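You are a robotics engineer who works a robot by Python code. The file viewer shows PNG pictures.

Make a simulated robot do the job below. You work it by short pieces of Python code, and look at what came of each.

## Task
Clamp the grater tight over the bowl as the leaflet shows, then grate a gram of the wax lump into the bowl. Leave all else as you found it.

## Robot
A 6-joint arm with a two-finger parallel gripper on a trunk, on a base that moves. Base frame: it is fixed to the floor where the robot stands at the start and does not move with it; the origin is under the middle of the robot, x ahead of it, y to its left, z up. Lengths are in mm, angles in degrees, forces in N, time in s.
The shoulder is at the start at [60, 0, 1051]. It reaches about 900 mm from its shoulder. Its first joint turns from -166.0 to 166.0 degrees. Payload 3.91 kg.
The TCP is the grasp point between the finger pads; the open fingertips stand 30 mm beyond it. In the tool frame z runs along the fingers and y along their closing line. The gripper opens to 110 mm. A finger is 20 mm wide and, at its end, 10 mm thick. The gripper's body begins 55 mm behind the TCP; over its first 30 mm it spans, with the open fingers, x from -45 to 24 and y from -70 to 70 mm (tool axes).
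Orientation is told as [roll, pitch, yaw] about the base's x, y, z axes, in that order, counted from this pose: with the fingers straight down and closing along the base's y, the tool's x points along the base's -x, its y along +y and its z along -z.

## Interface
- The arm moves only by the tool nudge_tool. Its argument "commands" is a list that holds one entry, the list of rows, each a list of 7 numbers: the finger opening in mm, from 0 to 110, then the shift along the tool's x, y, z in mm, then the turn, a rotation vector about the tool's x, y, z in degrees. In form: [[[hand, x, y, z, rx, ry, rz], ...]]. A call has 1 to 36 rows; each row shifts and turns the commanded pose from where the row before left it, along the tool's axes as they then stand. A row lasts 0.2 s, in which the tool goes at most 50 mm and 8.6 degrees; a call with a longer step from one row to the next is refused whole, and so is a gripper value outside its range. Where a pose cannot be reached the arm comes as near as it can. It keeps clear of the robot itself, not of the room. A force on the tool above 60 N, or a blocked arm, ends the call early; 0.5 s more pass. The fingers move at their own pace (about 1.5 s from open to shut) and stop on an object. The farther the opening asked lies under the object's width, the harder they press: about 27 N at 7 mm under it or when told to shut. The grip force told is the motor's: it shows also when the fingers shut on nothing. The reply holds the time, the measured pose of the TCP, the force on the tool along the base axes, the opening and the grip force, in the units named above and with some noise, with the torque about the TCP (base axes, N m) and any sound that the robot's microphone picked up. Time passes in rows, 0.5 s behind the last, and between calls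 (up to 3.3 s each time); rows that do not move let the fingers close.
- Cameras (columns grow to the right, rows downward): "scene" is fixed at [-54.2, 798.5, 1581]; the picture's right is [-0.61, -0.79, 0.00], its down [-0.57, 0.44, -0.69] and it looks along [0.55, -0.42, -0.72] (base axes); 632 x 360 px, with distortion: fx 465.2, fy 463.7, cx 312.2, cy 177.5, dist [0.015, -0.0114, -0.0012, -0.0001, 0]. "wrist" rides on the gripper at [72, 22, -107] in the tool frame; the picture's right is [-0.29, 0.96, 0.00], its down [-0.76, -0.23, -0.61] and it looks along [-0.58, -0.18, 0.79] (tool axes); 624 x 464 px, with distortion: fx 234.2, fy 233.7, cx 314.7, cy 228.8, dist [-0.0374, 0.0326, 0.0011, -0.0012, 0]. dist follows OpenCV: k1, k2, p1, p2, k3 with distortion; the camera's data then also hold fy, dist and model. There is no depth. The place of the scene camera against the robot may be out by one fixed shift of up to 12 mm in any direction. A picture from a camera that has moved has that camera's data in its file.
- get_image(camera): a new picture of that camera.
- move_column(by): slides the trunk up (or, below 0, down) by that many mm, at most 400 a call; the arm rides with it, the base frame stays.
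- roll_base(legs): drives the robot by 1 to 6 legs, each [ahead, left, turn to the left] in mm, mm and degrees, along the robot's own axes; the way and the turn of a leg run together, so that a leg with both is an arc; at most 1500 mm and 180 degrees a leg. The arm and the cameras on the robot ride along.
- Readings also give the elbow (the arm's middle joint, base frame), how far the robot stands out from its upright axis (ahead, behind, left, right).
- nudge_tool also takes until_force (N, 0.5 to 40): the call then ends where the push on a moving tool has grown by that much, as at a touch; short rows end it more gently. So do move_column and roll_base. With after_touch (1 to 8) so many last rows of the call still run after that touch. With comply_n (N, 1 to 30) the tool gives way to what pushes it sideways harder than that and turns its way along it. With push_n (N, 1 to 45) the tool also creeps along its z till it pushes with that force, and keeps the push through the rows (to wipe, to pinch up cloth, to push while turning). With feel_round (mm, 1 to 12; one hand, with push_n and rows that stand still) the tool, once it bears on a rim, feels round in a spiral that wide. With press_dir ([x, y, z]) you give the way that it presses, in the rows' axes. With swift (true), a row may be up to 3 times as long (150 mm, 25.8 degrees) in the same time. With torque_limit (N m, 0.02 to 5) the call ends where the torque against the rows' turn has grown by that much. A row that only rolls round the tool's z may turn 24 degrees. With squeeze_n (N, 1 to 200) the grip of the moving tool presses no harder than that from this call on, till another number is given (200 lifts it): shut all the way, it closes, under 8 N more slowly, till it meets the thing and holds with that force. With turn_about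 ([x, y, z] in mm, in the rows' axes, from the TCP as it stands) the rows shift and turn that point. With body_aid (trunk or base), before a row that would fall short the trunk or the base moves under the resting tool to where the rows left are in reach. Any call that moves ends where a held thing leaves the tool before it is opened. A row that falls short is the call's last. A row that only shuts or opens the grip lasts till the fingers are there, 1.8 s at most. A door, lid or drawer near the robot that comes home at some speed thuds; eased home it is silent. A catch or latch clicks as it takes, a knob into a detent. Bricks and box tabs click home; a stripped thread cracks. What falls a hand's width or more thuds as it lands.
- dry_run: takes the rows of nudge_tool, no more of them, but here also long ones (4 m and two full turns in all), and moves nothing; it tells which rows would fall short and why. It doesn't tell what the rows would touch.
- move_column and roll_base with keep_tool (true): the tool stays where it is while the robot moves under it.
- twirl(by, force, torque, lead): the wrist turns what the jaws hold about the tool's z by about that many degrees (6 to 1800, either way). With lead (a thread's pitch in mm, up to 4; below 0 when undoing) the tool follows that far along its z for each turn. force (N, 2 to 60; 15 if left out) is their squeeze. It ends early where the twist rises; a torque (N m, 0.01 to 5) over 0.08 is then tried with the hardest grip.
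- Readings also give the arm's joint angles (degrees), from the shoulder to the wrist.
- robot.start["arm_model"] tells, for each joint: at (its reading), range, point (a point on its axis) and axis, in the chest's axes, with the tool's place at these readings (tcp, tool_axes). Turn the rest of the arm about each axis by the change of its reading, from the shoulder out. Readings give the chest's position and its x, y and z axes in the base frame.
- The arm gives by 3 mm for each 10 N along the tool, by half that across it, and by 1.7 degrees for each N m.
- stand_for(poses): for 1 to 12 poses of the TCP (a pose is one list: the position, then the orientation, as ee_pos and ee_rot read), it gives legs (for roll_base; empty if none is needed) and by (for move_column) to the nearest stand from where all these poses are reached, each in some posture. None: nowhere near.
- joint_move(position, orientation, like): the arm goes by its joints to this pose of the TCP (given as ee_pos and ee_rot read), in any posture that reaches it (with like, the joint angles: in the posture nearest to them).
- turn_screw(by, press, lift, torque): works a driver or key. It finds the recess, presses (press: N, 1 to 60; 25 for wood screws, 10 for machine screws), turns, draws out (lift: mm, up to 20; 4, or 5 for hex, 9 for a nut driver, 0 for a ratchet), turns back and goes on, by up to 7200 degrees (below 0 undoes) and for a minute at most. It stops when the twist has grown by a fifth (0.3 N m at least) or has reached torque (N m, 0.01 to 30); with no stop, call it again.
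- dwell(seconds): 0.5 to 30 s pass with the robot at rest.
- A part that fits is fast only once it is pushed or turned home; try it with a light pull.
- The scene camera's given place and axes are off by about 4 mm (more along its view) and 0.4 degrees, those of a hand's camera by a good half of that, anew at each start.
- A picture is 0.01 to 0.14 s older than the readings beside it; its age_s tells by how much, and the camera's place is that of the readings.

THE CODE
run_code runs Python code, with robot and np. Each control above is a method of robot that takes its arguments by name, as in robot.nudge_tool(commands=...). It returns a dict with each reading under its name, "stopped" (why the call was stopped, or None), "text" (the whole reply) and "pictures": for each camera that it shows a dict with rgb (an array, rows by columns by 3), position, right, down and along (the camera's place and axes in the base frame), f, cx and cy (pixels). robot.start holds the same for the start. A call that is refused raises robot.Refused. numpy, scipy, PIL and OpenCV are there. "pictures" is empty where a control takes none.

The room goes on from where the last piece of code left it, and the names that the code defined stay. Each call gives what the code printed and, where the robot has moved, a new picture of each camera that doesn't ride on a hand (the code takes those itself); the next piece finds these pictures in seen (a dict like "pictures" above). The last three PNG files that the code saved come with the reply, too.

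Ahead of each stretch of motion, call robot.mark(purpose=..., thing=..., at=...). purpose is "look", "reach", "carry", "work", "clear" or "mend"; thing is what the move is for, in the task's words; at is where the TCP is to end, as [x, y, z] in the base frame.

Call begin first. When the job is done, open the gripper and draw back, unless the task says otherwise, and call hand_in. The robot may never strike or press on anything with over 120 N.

Request:
begin()

```text
The code runs in /workdir/runs/start0.
clock: 0.0
ee_pos: [435.5, -156.9, 982.3]
ee_rot: [0.1, 0.0, 0.0]
contact_force: [0.2, -0.5, 0.2]
moment: [0.01, -0.02, -0.02]
opening: 110.1
grasp_force: 0.1
joint angles: [22.8, 26.7, 0.0, 95.0, 0.0, 58.3, -22.8]
elbow: [184.1, -50.9, 1389.2]
trunk travel left (down, up): [-491.0, 99.0]
robot x, y, heading: [-0.4, 4.2, -0.0]
stands out: [490.0, 296.0, 296.0, 296.0]
chest position: [1.1, 0.9, 1050.1]
chest axes: [[1.0, 0.0, -0.0005], [0.0, 1.0, -0.0001], [0.0005, 0.0001, 1.0]]
at 0 s; pictures: scene
```

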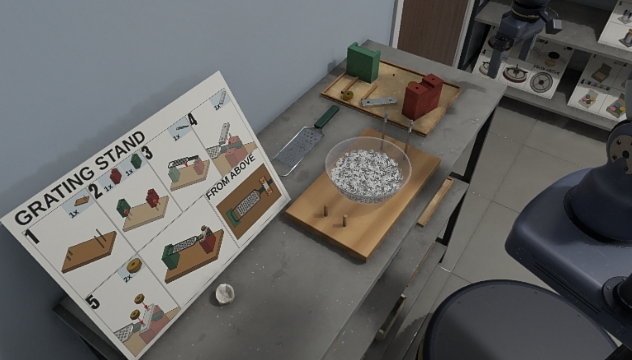

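```python
from PIL import Image
import cv2
print(robot.start.keys())
print(robot.start['arm_model'])
s=robot.get_image(camera='scene'); w=robot.get_image(camera='wrist')
print(s['text']); print(w['text'])
S=s['pictures']['scene']; W=w['pictures']['wrist']
print({k:v for k,v in S.items() if k!='rgb'}); print({k:v for k,v in W.items() if k!='rgb'})
def up(rgb,name,box=None,k=3):
    im=Image.fromarray(np.clip(rgb,0,255).astype(np.uint8))
    if box: im=im.crop(box)
    im=im.resize((int(im.width*k),int(im.height*k)),Image.LANCZOS); im.save(name)
def avg(cam,n=8):
    ps=[robot.get_image(camera=cam)['pictures'][cam] for i in range(n)]
    p=dict(ps[-1]); p['rgb']=np.mean([q['rgb'].astype(float) for q in ps],0); return p
S0=avg('scene'); W0=avg('wrist')
up(S0['rgb'],'a.png',(0,60,300,360),4); up(S0['rgb'],'b.png',(260,20,520,280),5); up(W0['rgb'],'c.png',None,2)
```

```text
dict_keys(['stopped', 'text', 'clock', 'ee_pos', 'ee_rot', 'contact_force', 'moment', 'opening', 'grasp_force', 'joint angles', 'elbow', 'trunk travel left (down, up)', 'robot x, y, heading', 'stands out', 'chest position', 'chest axes', 'pictures', 'arm_model'])
{'at': [22.79, 26.68, 0.0, 95.04, 0.01, 58.26, -22.82], 'range': [[-164.0, 164.0], [-84.0, 118.0], [0.0, 0.0], [2.0, 152.0], [-164.0, 164.0], [-115.0, 115.0], [-172.0, 172.0]], 'point': [[59.5, -0.1, -165.4], [59.4, -0.1, 0.2], [104.6, -19.1, 97.8], [185.2, -53.1, 339.0], [255.1, -82.4, 256.9], [434.3, -157.6, 136.9], [434.4, -157.6, 66.9]], 'axis': [[0.0005, 0.0001, -1.0], [0.3873, 0.922, 0.0003], [0.0, 0.0, 0.0], [0.3873, 0.922, 0.0003], [0.7845, -0.3294, -0.5254], [0.3874, 0.9219, 0.0005], [0.0009, 0.0001, -1.0]], 'slides': [False, False, False, False, False, False, False], 'tcp': [434.5, -157.6, -68.1], 'tool_axes': [[-1.0, -0.0005, -0.0009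], [-0.0005, 1.0, 0.0001], [0.0009, 0.0001, -1.0]]}
taken
taken
{'position': array([ -54.2,  798.5, 1581. ]), 'right': array([-0.6112, -0.7915,  0.    ]), 'down': array([-0.5731,  0.4425, -0.6898]), 'along': array([ 0.546 , -0.4216, -0.724 ]), 'f': 465.2, 'cx': 312.2, 'cy': 177.5, 'fy': 463.7, 'dist': array([ 0.015 , -0.0114, -0.0012, -0.0001,  0.    ]), 'model': 'radial', 'age_s': 0.036}
{'position': array([ 364.3, -135.4, 1089.1]), 'right': array([ 0.29  ,  0.957 , -0.0017]), 'down': array([ 0.7599, -0.2292,  0.6083]), 'along': array([ 0.5818, -0.1778, -0.7937]), 'f': 234.2, 'cx': 314.7, 'cy': 228.8, 'fy': 233.7, 'dist': array([-0.0374,  0.0326,  0.0011, -0.0012,  0.    ]), 'model': 'radial', 'age_s': 0.038}
at 0 s; pictures: a.png, b.png, c.png
```

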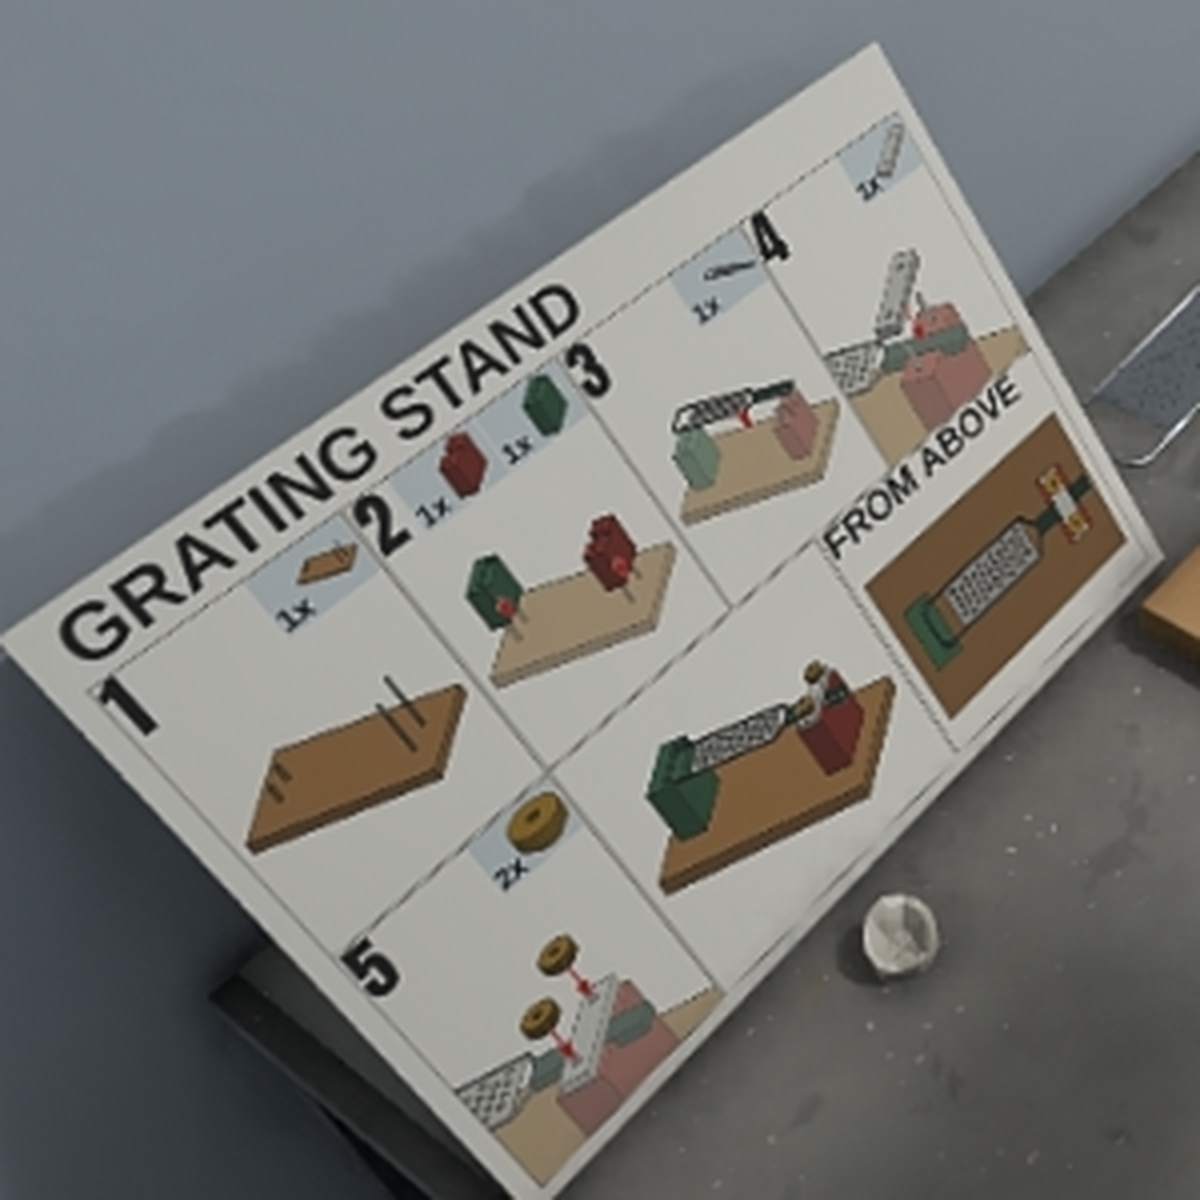

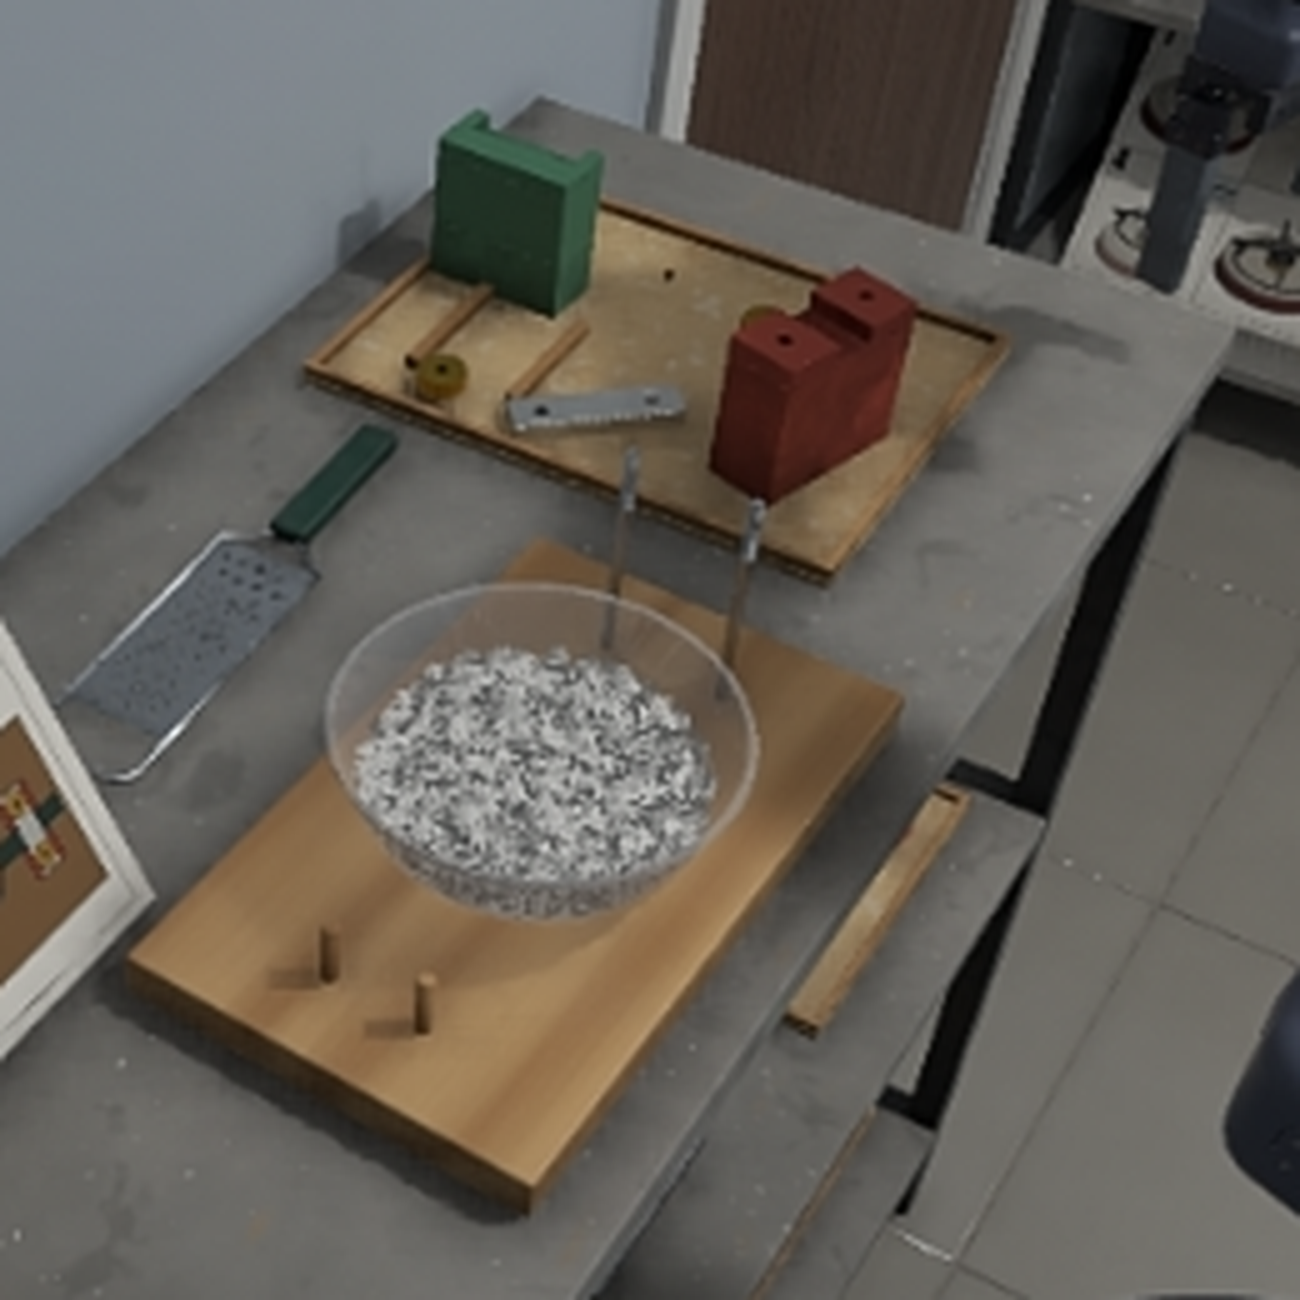

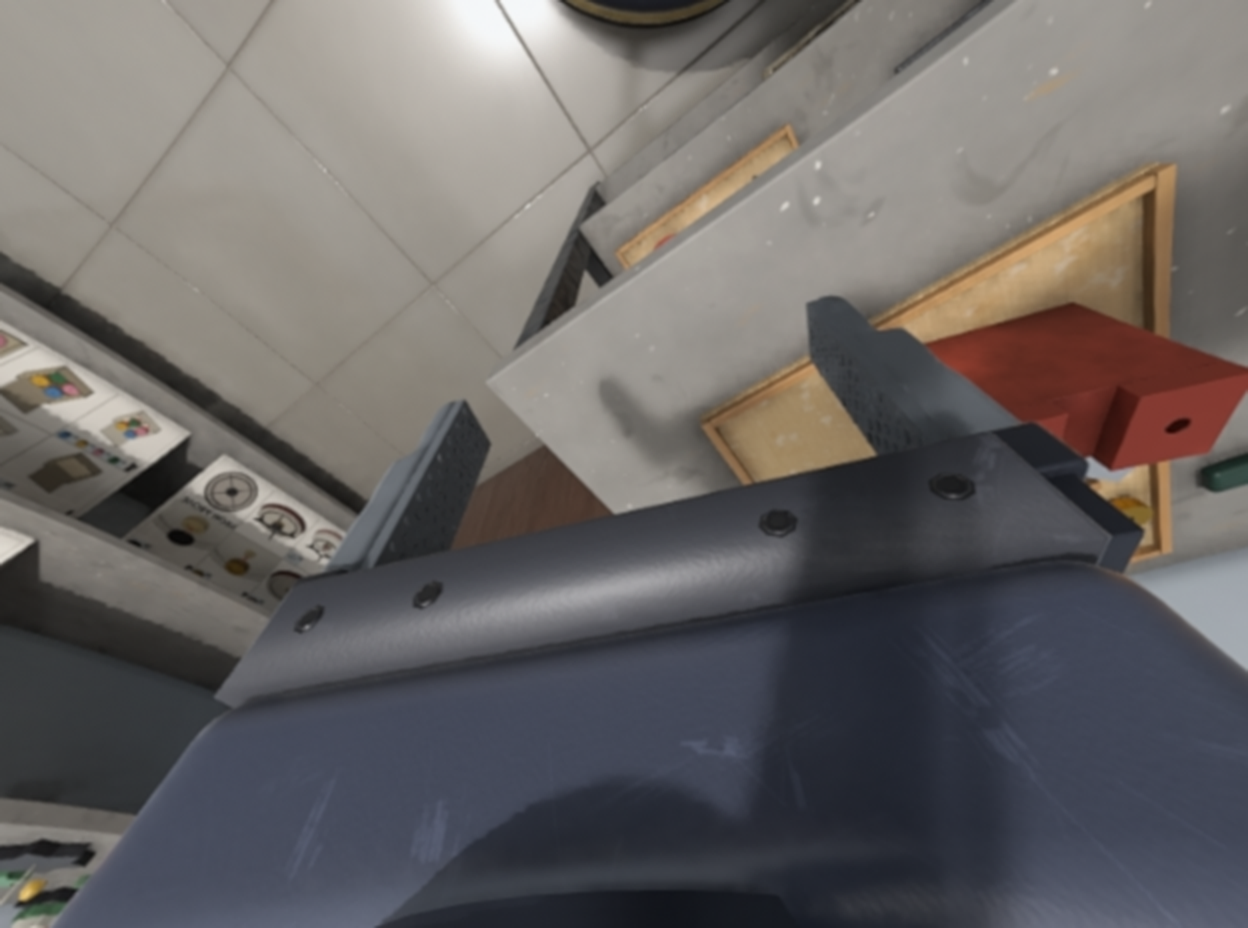

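```python
from scipy.spatial.transform import Rotation as Rot
def KD(p): return np.array([[p['f'],0,p['cx']],[0,p['fy'],p['cy']],[0,0,1.]]), np.array(p['dist'],float)
def RM(p):
    M=np.array([p['right'],p['down'],p['along']],float); u,_,v=np.linalg.svd(M); return u@v
def ray(p,uv):
    K,D=KD(p); n=cv2.undistortPoints(np.array([[uv]],float),K,D)[0,0]
    d=RM(p).T@np.array([n[0],n[1],1]); return np.array(p['position'],float), d/np.linalg.norm(d)
def onz(p,uv,z):
    o,d=ray(p,uv); return o+d*(z-o[2])/d[2]
def proj(p,P):
    K,D=KD(p); P=np.atleast_2d(np.array(P,float)); c=(P-p['position'])@RM(p).T
    return cv2.projectPoints(c,np.zeros(3),np.zeros(3),K,D)[0][:,0]
def tri(obs):
    A=np.zeros((3,3));b=np.zeros(3);rs=[ray(p,uv) for p,uv in obs]
    for o,d in rs:
        M=np.eye(3)-np.outer(d,d);A+=M;b+=M@o
    X=np.linalg.solve(A,b); return X,[round(float(np.linalg.norm(np.cross(X-o,d))),2) for o,d in rs]
def U(x,y,box=(0,0),k=1): return ((x+.5)/k-.5+box[0],(y+.5)/k-.5+box[1])
np.set_printoptions(precision=2,suppress=True)
B=lambda x,y:U(x,y,(260,20),5); C=lambda x,y:U(x,y,(0,0),2); A=lambda x,y:U(x,y,(0,60),4)
print('table corner',tri([(S0,B(1240,320)),(W0,C(487,381))]))
print('tray c1',tri([(S0,B(1010,336)),(W0,C(701,423))]))
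print('tray c2',tri([(S0,B(832,574)),(W0,C(1176,164))]))
print('red hole',tri([(S0,B(786,340)),(W0,C(1178,425))]))
print('red bottom',tri([(S0,B(768,504)),(W0,C(1073,303))]))
S0=avg('scene',24)
src=np.float32([A(88,688),A(897,112),A(1150,555),A(545,1192)])
dst=np.float32([[40,40],[1640,40],[1640,1040],[40,1040]])
H=cv2.getPerspectiveTransform(src,dst)
im=cv2.warpPerspective(S0['rgb'].astype(np.float32),H,(1680,1080),flags=cv2.INTER_LANCZOS4)
up(im*1.3,'a.png',None,1)
```

```text
table corner (array([ 456.25, -250.58,  852.71]), [4.97, 4.97])
tray c1 (array([ 517.82, -139.75,  856.37]), [3.39, 3.39])
tray c2 (array([448.02,  73.72, 853.55]), [5.45, 5.45])
red hole (array([522.38,  41.67, 930.89]), [3.43, 3.43])
red bottom (array([503.76,  56.41, 850.51]), [4.0, 4.0])
at 0 s; pictures: a.png
```

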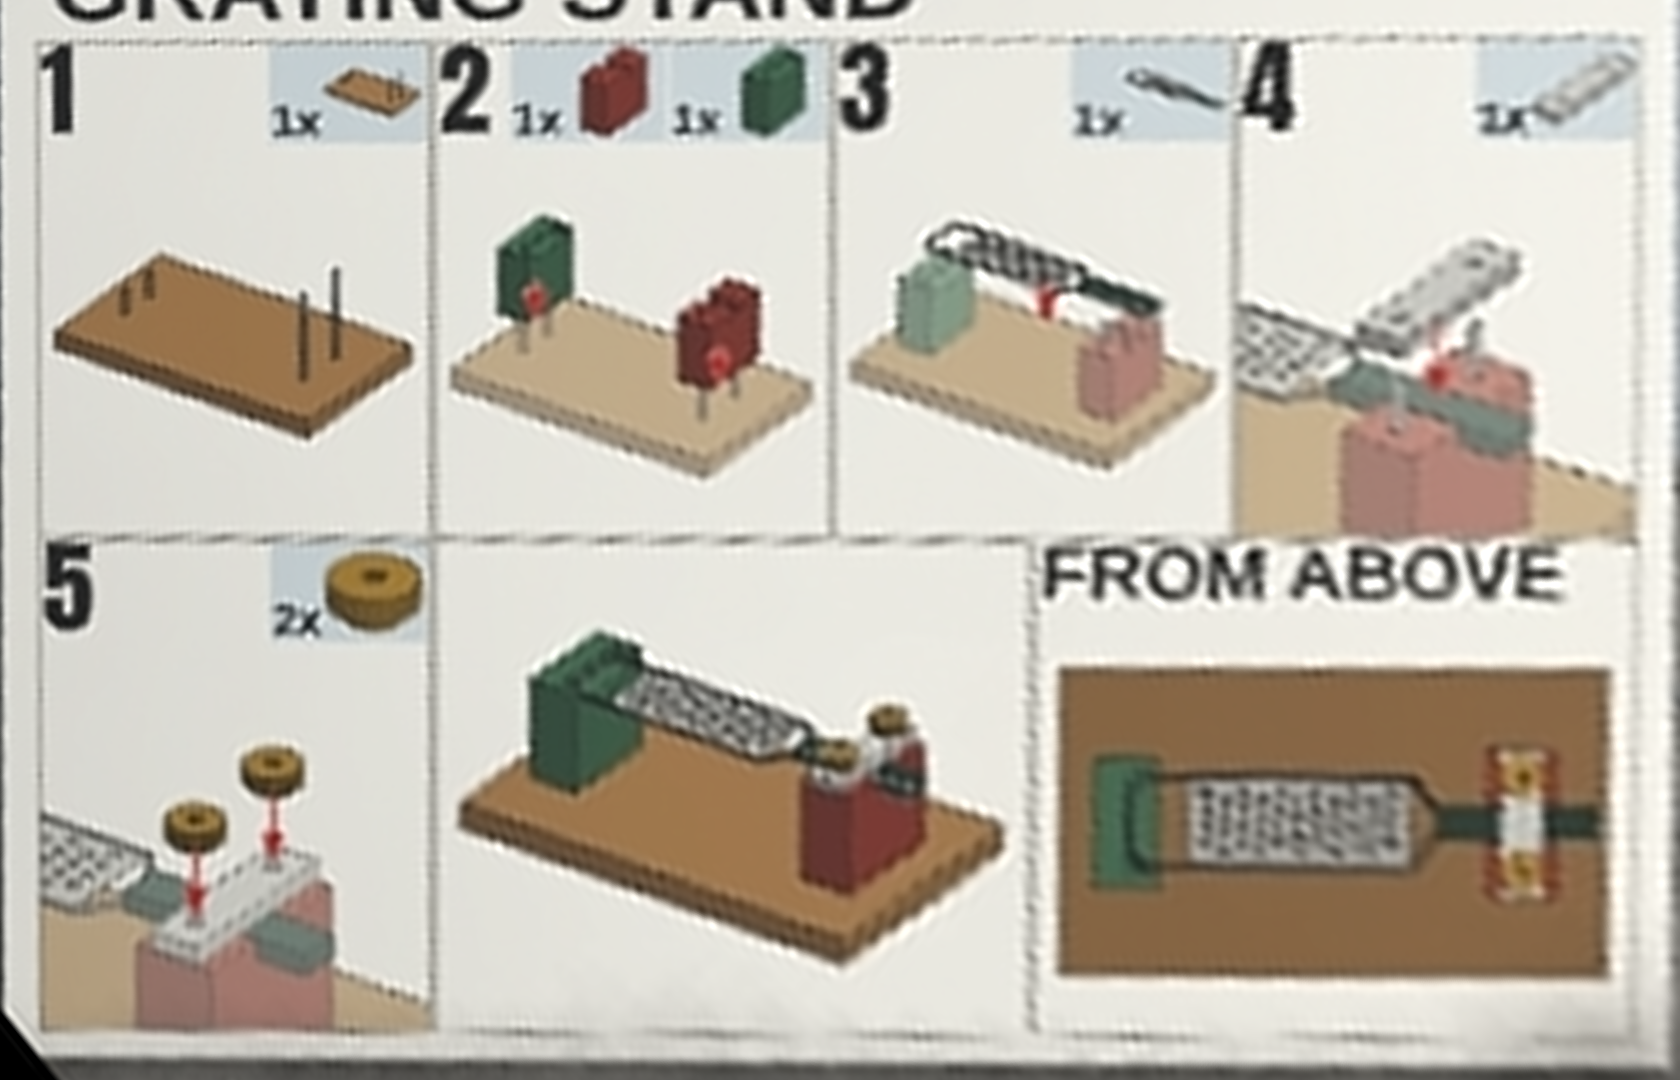

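```python
def ortho(p,z,x0,x1,y0,y1,k,name=None,grid=50,gain=1.0):
    # picture: up=+x, left=+y
    xs=x1-(np.arange(int((x1-x0)*k)))/k; ys=y1-(np.arange(int((y1-y0)*k)))/k
    X,Y=np.meshgrid(xs,ys,indexing='ij'); P=np.stack([X,Y,np.full_like(X,z)],-1).reshape(-1,3)
    c=(P-p['position'])@RM(p).T; a=c[:,0]/c[:,2]; b=c[:,1]/c[:,2]; r=a*a+b*b; k1,k2,p1,p2,k3=p['dist']
    g=1+k1*r+k2*r*r; u=(a*g+2*p1*a*b+p2*(r+2*a*a))*p['f']+p['cx']; v=(b*g+p1*(r+2*b*b)+2*p2*a*b)*p['fy']+p['cy']
    u[c[:,2]<=1]=-10
    im=cv2.remap(p['rgb'].astype(np.float32),u.reshape(X.shape).astype(np.float32),v.reshape(X.shape).astype(np.float32),cv2.INTER_CUBIC)
    im=np.ascontiguousarray(np.clip(im*gain,0,255).astype(np.uint8))
    if grid:
        ov=im.copy()
        for x in range(int(np.ceil(x0/grid)*grid),int(x1)+1,grid):
            r_=int(round((x1-x)*k)); cv2.line(ov,(0,r_),(im.shape[1],r_),(0,255,255),1)
        for y in range(int(np.ceil(y0/grid)*grid),int(y1)+1,grid):
            c_=int(round((y1-y)*k)); cv2.line(ov,(c_,0),(c_,im.shape[0]),(0,255,255),1)
        im=cv2.addWeighted(im,.7,ov,.3,0)
        for x in range(int(np.ceil(x0/grid)*grid),int(x1)+1,grid): cv2.putText(im,str(x),(2,int((x1-x)*k)-2),0,.45,(255,255,0),1)
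        for y in range(int(np.ceil(y0/grid)*grid),int(y1)+1,grid): cv2.putText(im,str(y),(int((y1-y)*k)+2,12),0,.45,(255,255,0),1)
    if name: Image.fromarray(im).save(name)
    return im
ortho(S0,848,100,900,-300,750,1.4,'a.png')
up(S0['rgb']*1.3,'b.png',(315,35,465,140),10)
up(S0['rgb']*1.2,'c.png',(200,275,250,315),16)
```

```text
at 0 s; pictures: a.png, b.png, c.png
```

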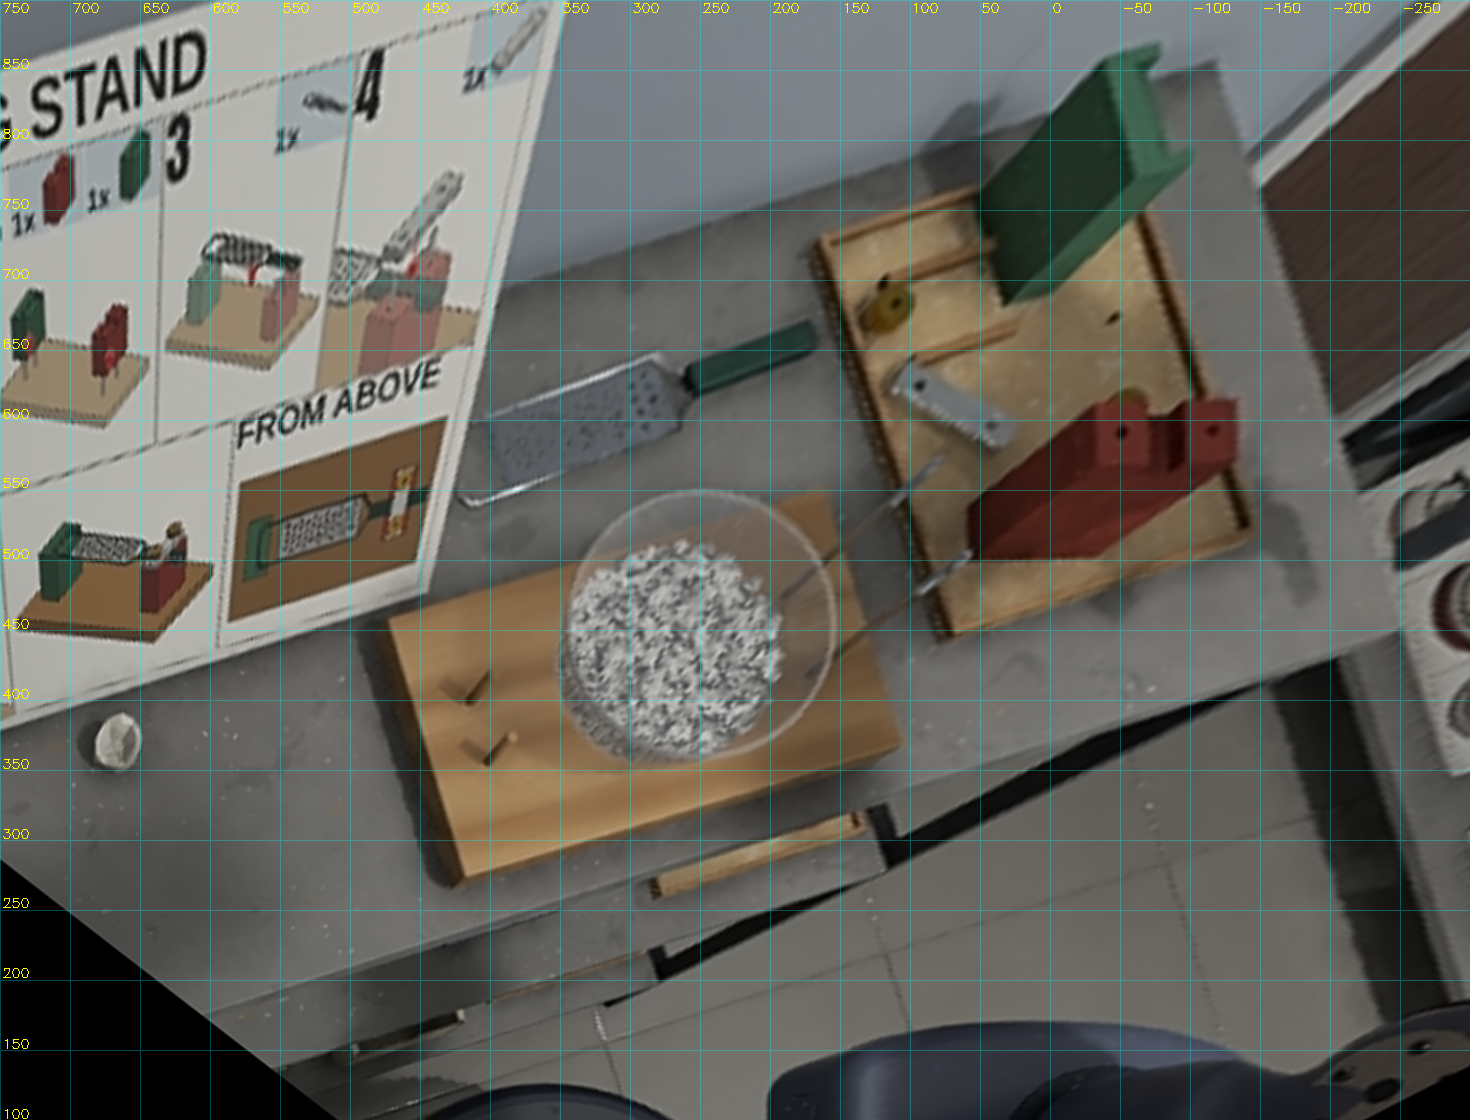

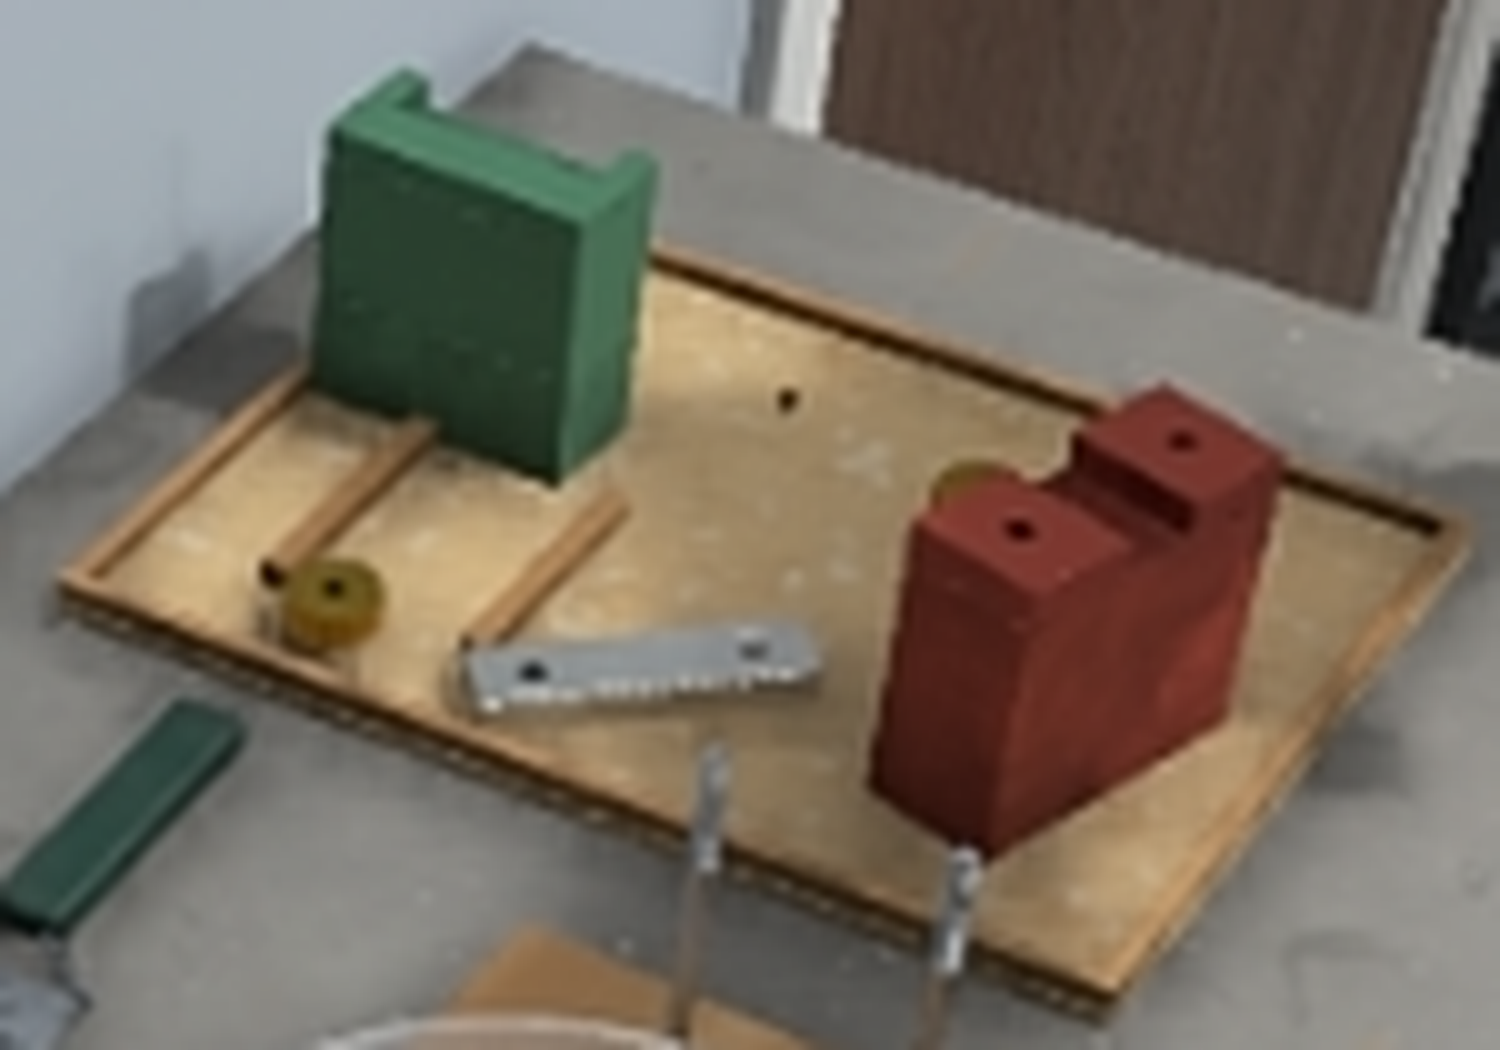

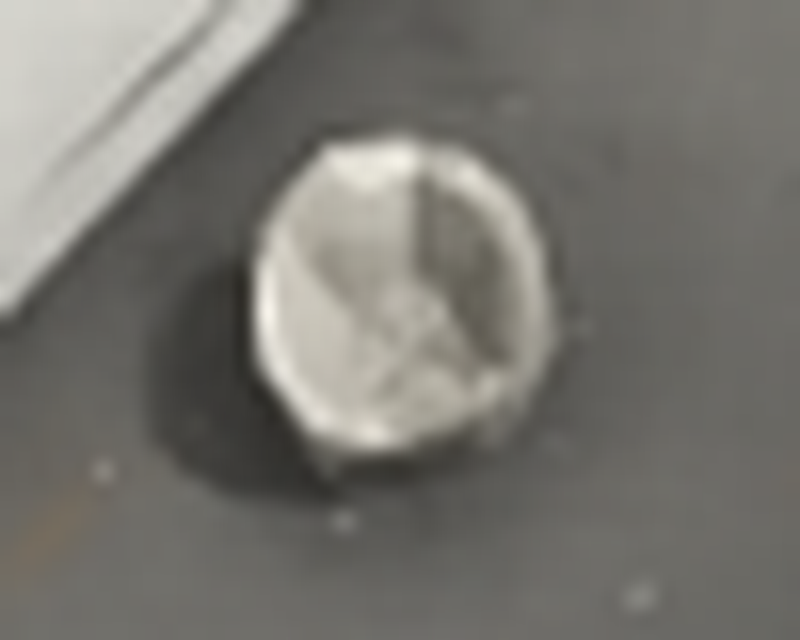

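```python
rs=[robot.get_image(camera='wrist') for i in range(6)]
print(rs[0].keys())
for r in rs: print(r['pictures']['wrist']['position'],r['pictures']['wrist']['along']*100)
print(np.std([r['pictures']['wrist']['rgb'].astype(float) for r in rs],0).mean())
def height(p,uvb,zb,uvt):
    b=onz(p,uvb,zb); o,d=ray(p,uvt); t=((b-o)[:2]@d[:2])/(d[:2]@d[:2]); return b,o+t*d
print('board',height(S0,B(527,1217),848,B(530,1187)))
zb=867
for n,a,b in [('dowel1',(329,978),(327,928)),('dowel2',(424,1028),(427,979)),('stud1',(607,655),(632,452)),('stud2',(722,695),(759,503))]:
    print(n,height(S0,B(*a),zb,B(*b)))
for c in [(127,958),(530,1187),(906,699),(540,537)]: print(onz(S0,B(*c),zb))
T=lambda x,y:U(x,y,(315,35),10)
print('red',height(S0,T(985,862),851,T(1035,595)))
for c in [(916,522),(1035,595),(1286,455),(1165,383),(1019,528),(1184,440)]: print(onz(S0,T(*c),932))
print('green',height(S0,T(557,488),851,T(582,220)))
for c in [(328,130),(582,220),(660,158),(408,65)]: print(onz(S0,T(*c),935))
print('bar',[onz(S0,T(*c),857) for c in [(533,668),(752,650)]])
print('nut',onz(S0,T(335,586),863))
for z in (920,930,940):
    P=np.array([onz(S0,B(*c),z) for c in [(328,715),(520,585),(758,745),(400,612),(680,635),(560,882),(700,840),(370,805)]])
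    sol=np.linalg.lstsq(np.c_[2*P[:,:2],np.ones(len(P))],(P[:,:2]**2).sum(1),rcond=None)[0]; print(z,sol[:2],np.sqrt(sol[2]+sol[:2]@sol[:2]))
up(S0['rgb']*1.3,'a.png',(260,95,350,185),12)
up(S0['rgb']*1.3,'b.png',(470,0,632,160),6)
```

```text
dict_keys(['stopped', 'text', 'taken', 'pictures'])
[ 364.3 -135.4 1089.1] [ 58.18 -17.78 -79.37]
[ 364.3 -135.4 1089.1] [ 58.18 -17.78 -79.37]
[ 364.3 -135.4 1089.1] [ 58.18 -17.78 -79.37]
[ 364.3 -135.4 1089.1] [ 58.18 -17.78 -79.37]
[ 364.3 -135.4 1089.1] [ 58.18 -17.78 -79.37]
[ 364.3 -135.4 1089.1] [ 58.18 -17.78 -79.37]
3.619732566221847
board (array([265.23, 428.38, 848.  ]), array([265.62, 428.71, 867.54]))
dowel1 (array([386.98, 425.01, 867.  ]), array([387.88, 426.08, 897.47]))
dowel2 (array([345.2 , 411.54, 867.  ]), array([345.46, 411.81, 897.06]))
stud1 (array([456.05, 209.54, 867.  ]), array([457.56, 210.86, 981.46]))
stud2 (array([406.2 , 187.36, 867.  ]), array([406.65, 187.7 , 975.75]))
[443.89 482.02 867.  ]
[265.86 428.43 867.  ]
[354.93 125.28 867.  ]
[535.07 178.04 867.  ]
red (array([497.67,  60.15, 851.  ]), array([498.45,  60.73, 930.72]))
[534.63  63.22 932.  ]
[497.36  62.18 932.  ]
[499.52 -26.58 932.  ]
[538.18 -26.51 932.  ]
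[518.05  45.78 932.  ]
[518.8  -11.98 932.  ]
green (array([678.04,  36.31, 851.  ]), array([678.8 ,  37.05, 932.8 ]))
[748.7   62.61 935.  ]
[676.31  39.64 935.  ]
[685.68   3.59 935.  ]
[760.39  24.6  935.  ]
bar [array([617.7 , 100.71, 857.  ]), array([589.04,  51.38, 857.  ])]
nut [669.01 123.39 863.  ]
920 [404.92 302.85] 84.8723805504606
930 [397.97 310.35] 83.58838084470469
940 [391.02 317.84] 82.30438113894914
at 0 s; pictures: a.png, b.png
```

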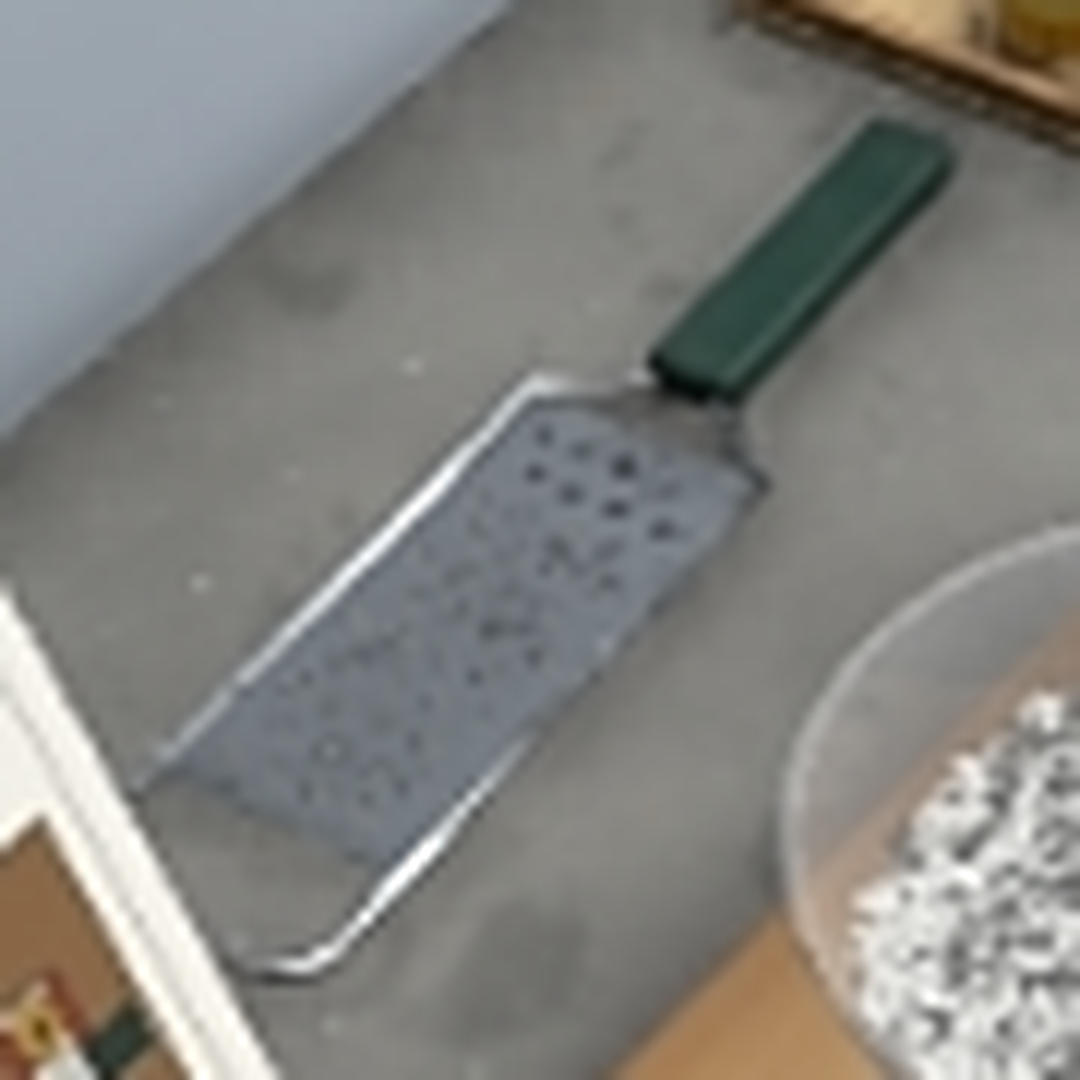

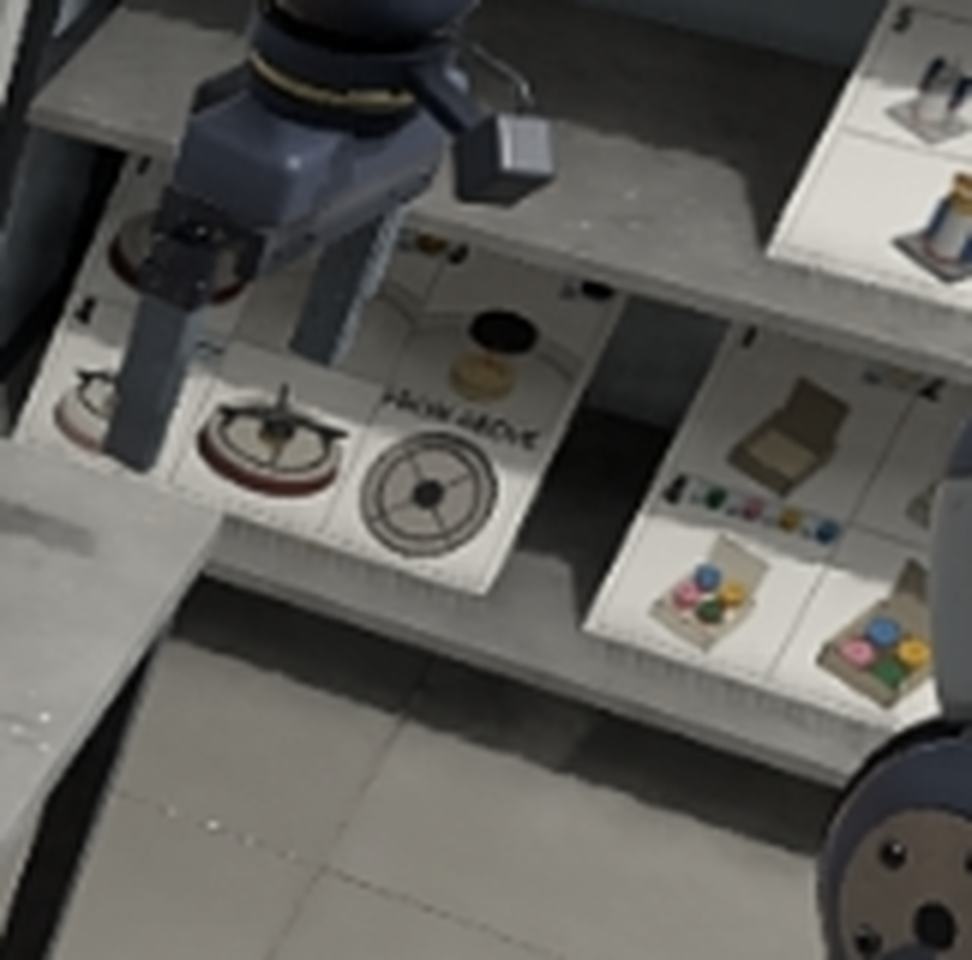

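```python
from scipy.spatial.transform import Slerp
R0=np.diag([-1.,1,-1])
def Rof(rpy): return Rot.from_euler('xyz',rpy,degrees=True).as_matrix()@R0
def rpy(R): return Rot.from_matrix(R@R0.T).as_euler('xyz',degrees=True)
def asR(o):
    o=np.array(o,float)
    return Rof([0,0,float(o)]) if o.ndim==0 else (Rof(o) if o.ndim==1 else o)
st={'p':np.array(robot.start['ee_pos'],float),'R':Rof(robot.start['ee_rot']),'g':110.,'last':robot.start}
def sync(r=None):
    r=r or st['last']; st['p']=np.array(r['ee_pos'],float); st['R']=Rof(r['ee_rot'])
def torows(poses):
    p,R=st['p'],st['R']; rows=[]
    for q,Q,g in poses:
        rows.append([float(g)]+[float(x) for x in R.T@(q-p)]+[float(x) for x in Rot.from_matrix(R.T@Q).as_rotvec(degrees=True)]); p,R=q,Q
    return rows
def plan(wps,v=40,w=7.5,blend=35,nmin=2):
    # wps: (pos, orientation or None, opening or None); corners are rounded, the speed eases in and out
    P=[st['p']];Rs=[st['R']];G=[st['g']]
    for q,o,g in wps:
        P.append(np.array(q,float)); Rs.append(Rs[-1] if o is None else asR(o)); G.append(G[-1] if g is None else g)
    P=np.array(P); rv=np.array([Rot.from_matrix(R@Rs[0].T).as_rotvec(degrees=True) for R in Rs]); X=np.c_[P,rv,G]
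    pts=[X[0]]
    for i in range(1,len(X)-1):
        la=np.linalg.norm(P[i]-P[i-1])+1e-6; lb=np.linalg.norm(P[i+1]-P[i])+1e-6
        a=X[i]+(X[i-1]-X[i])*min(.5,blend/la); b=X[i]+(X[i+1]-X[i])*min(.5,blend/lb)
        for t in np.linspace(0,1,15): pts.append((1-t)**2*a+2*t*(1-t)*X[i]+t*t*b)
    pts.append(X[-1]); pts=np.array(pts); d=np.diff(pts,axis=0)
    s=np.r_[0,np.cumsum(np.maximum(np.linalg.norm(d[:,:3],axis=1)/v,np.linalg.norm(d[:,3:6],axis=1)/w)+1e-9)]
    n=nmin
    while True:
        sp=np.minimum(1,np.minimum((np.arange(n)+.7)/2.7,(np.arange(n)[::-1]+.6)/3.2))
        if sp.sum()>=s[-1]: break
        n+=1
    ss=np.cumsum(sp)/sp.sum()*s[-1]; Y=np.array([np.interp(ss,s,pts[:,j]) for j in range(7)]).T
    return [(y[:3],Rot.from_rotvec(y[3:6],degrees=True).as_matrix()@Rs[0],float(np.clip(y[6],0,110))) for y in Y]
def show(r):
    print(r['text'] if r.get('stopped') else '\n'.join(l for l in r['text'].split('\n') if not l.startswith(('elbow','stands','chest','robot x','trunk'))))
def run(poses,quiet=False,**kw):
    r=robot.nudge_tool(commands=[torows(poses)],**kw); st['last']=r
    st['p'],st['R'],st['g']=poses[-1]
    if not quiet: show(r); print('cmd',st['p'],rpy(st['R']))
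    if r['stopped']: sync(r)
    return r
def go(wps,v=40,w=7.5,blend=35,**kw): return run(plan(wps,v,w,blend),**kw)
def dry(wps,**k): print(robot.dry_run(commands=[torows(plan(wps,**k))])['text'])
def grip(g,n=1,**kw): return run([(st['p'],st['R'],g)]*n,**kw)
V={'W0':W0}; W0['ee']=(np.array(robot.start['ee_pos']),np.array(robot.start['ee_rot']))
def snap(name,n=8):
    p=avg('wrist',n); p['ee']=(np.array(st['last']['ee_pos']),np.array(st['last']['ee_rot'])); p['cmd']=(st['p'].copy(),st['R'].copy()); p['r']={k:v for k,v in st['last'].items() if k!='pictures'}; V[name]=p; return p
robot.mark(purpose='reach',thing='red block',at=[520,14,990])
r=go([((470,-80,1005),0,110),((520,14,995),0,110)],blend=60)
W1=snap('W1'); up(W1['rgb'],'a.png',None,2.5)
```

```text
clock: 2.8
ee_pos: [519.7, 15.0, 996.3]
ee_rot: [0.1, 0.0, 0.0]
contact_force: [0.1, 0.2, 0.7]
moment: [0.0, -0.03, 0.03]
opening: 110.1
grasp_force: 0.0
joint angles: [-1.6, 32.2, 0.0, 83.6, 0.0, 64.1, 1.6]
joints allow a turn about the tool's z of: [170.0, -170.0]
cmd [520.  14. 995.] [-0.  0.  0.]
at 3 s; pictures: scene, a.png
```

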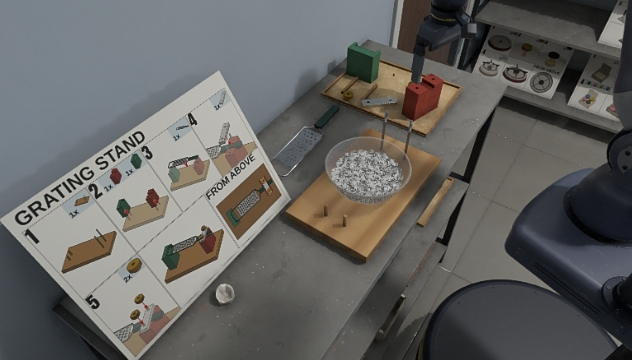

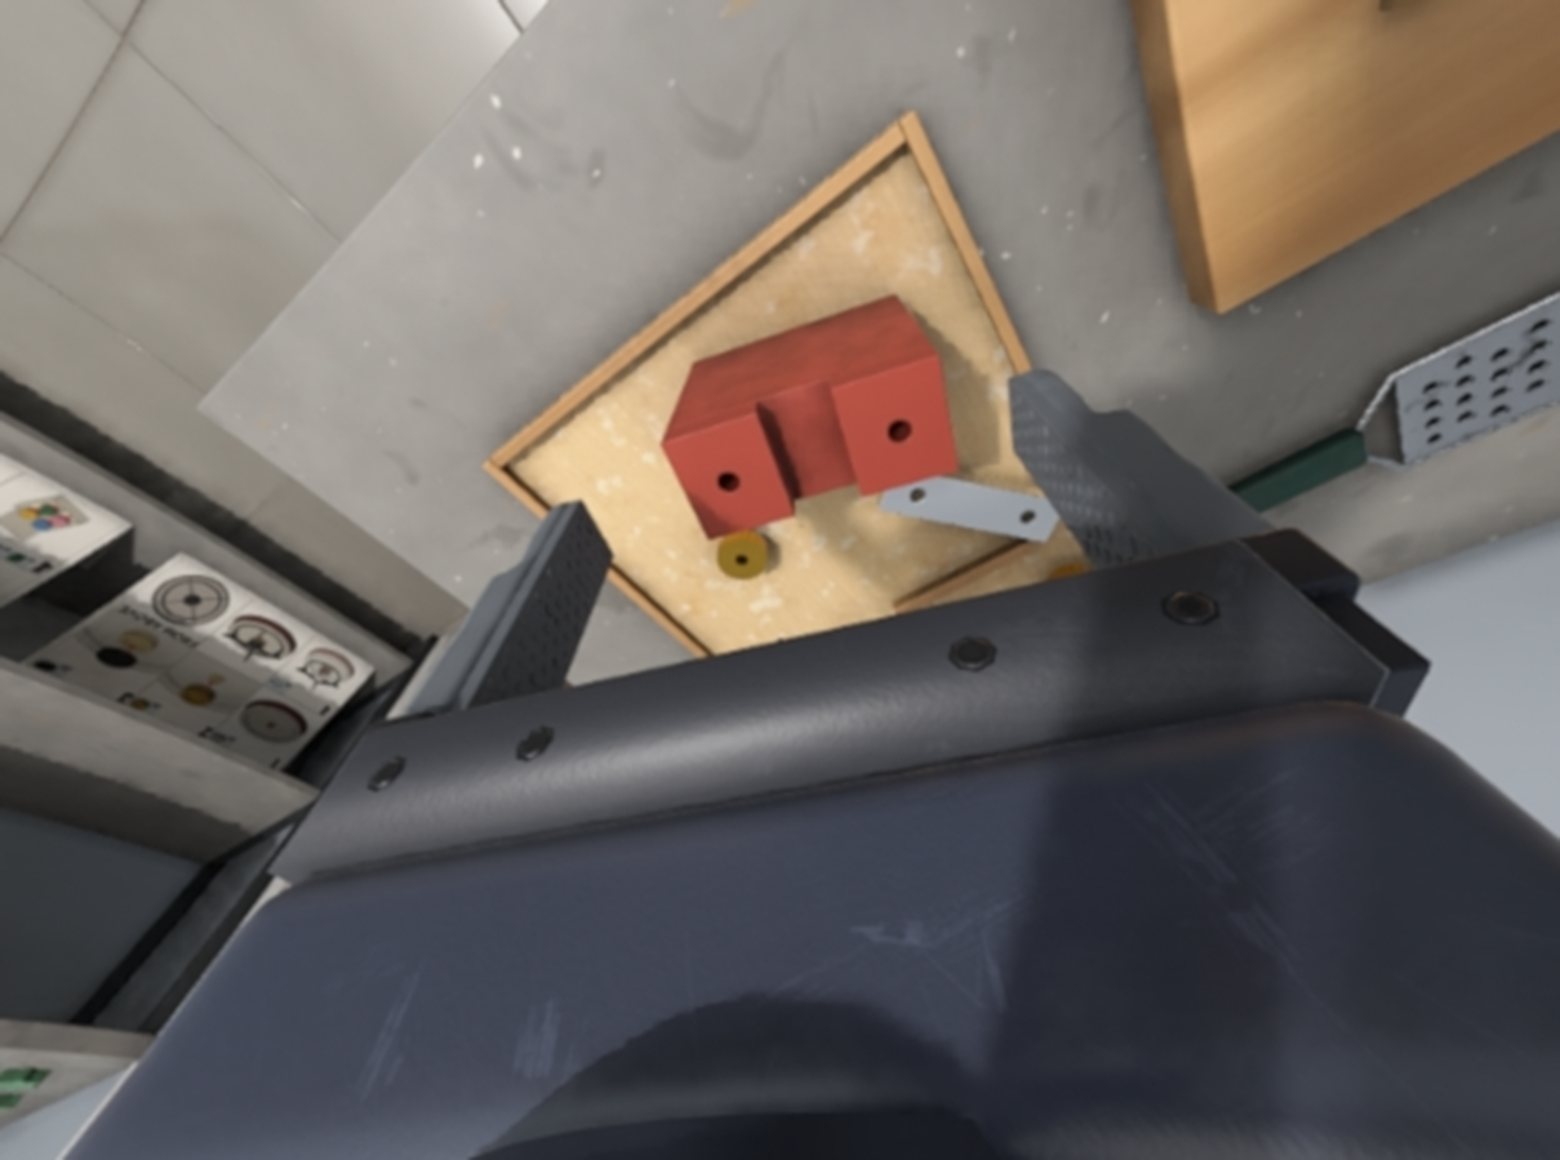

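```python
E=lambda x,y:U(x,y,(0,0),2.5)
pairs={'tablec':((487,381),(197,408)),'tray1':((701,423),(483,466)),'tray2':((1176,164),(914,110)),'hole1':((1178,425),(899,430.5)),'redb':((1073,303),(897,295)),
'sp1':((785,206),(478,161)),'sp2':((816,201),(517,153)),'sp3':((818,165),(496,101)),'sp4':((869,214),(596,173)),'n1':((1117,385),(829,386)),'n2':((1113,469),(863,495)),'c3':((1206,454),(958,471))}
for n,(a,b) in pairs.items(): print(n,tri([(W0,C(*a)),(W1,E(*b))]))
for c in [(663,443),(938,353),(958,471),(708,539),(728.5,481),(899,430.5)]: print(onz(W1,E(*c),930))
for p in (W0,W1):
    R=Rof(p['ee'][1]); print(R.T@(p['position']-p['ee'][0]), RM(p)@R*100)
up(W1['rgb'],'a.png',(200,100,440,260),6)
```

```text
tablec (array([ 466.76, -256.05,  840.16]), [0.25, 0.25])
tray1 (array([ 526.37, -139.96,  851.04]), [0.77, 0.77])
tray2 (array([453.91,  78.01, 852.32]), [0.35, 0.35])
hole1 (array([530.07,  47.22, 928.23]), [0.02, 0.02])
redb (array([511.19,  62.64, 845.51]), [0.25, 0.25])
sp1 (array([422.48, -76.04, 840.36]), [0.12, 0.12])
sp2 (array([424.54, -61.38, 839.55]), [0.31, 0.31])
sp3 (array([409.79, -59.8 , 840.01]), [0.21, 0.21])
sp4 (array([438.06, -36.79, 838.56]), [0.14, 0.14])
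n1 (array([512.61,  29.66, 917.6 ]), [1.11, 1.11])
n2 (array([549.55,  31.27, 928.27]), [0.17, 0.17])
c3 (array([550.42,  63.41, 927.73]), [0.25, 0.25])
[511.78 -25.43 930.  ]
[508.77  62.31 930.  ]
[548.82  63.14 930.  ]
[550.33 -25.3  930.  ]
[530.64 -10.26 930.  ]
[529.25  47.09 930.  ]
[  71.2    21.69 -106.76] [[-29.    95.7    0.34]
 [-75.99 -22.81 -60.87]
 [-58.18 -17.91  79.34]]
[  72.7    20.78 -105.96] [[-28.98  95.71   0.24]
 [-76.06 -22.88 -60.75]
 [-58.09 -17.79  79.43]]
at 3 s; pictures: a.png
```

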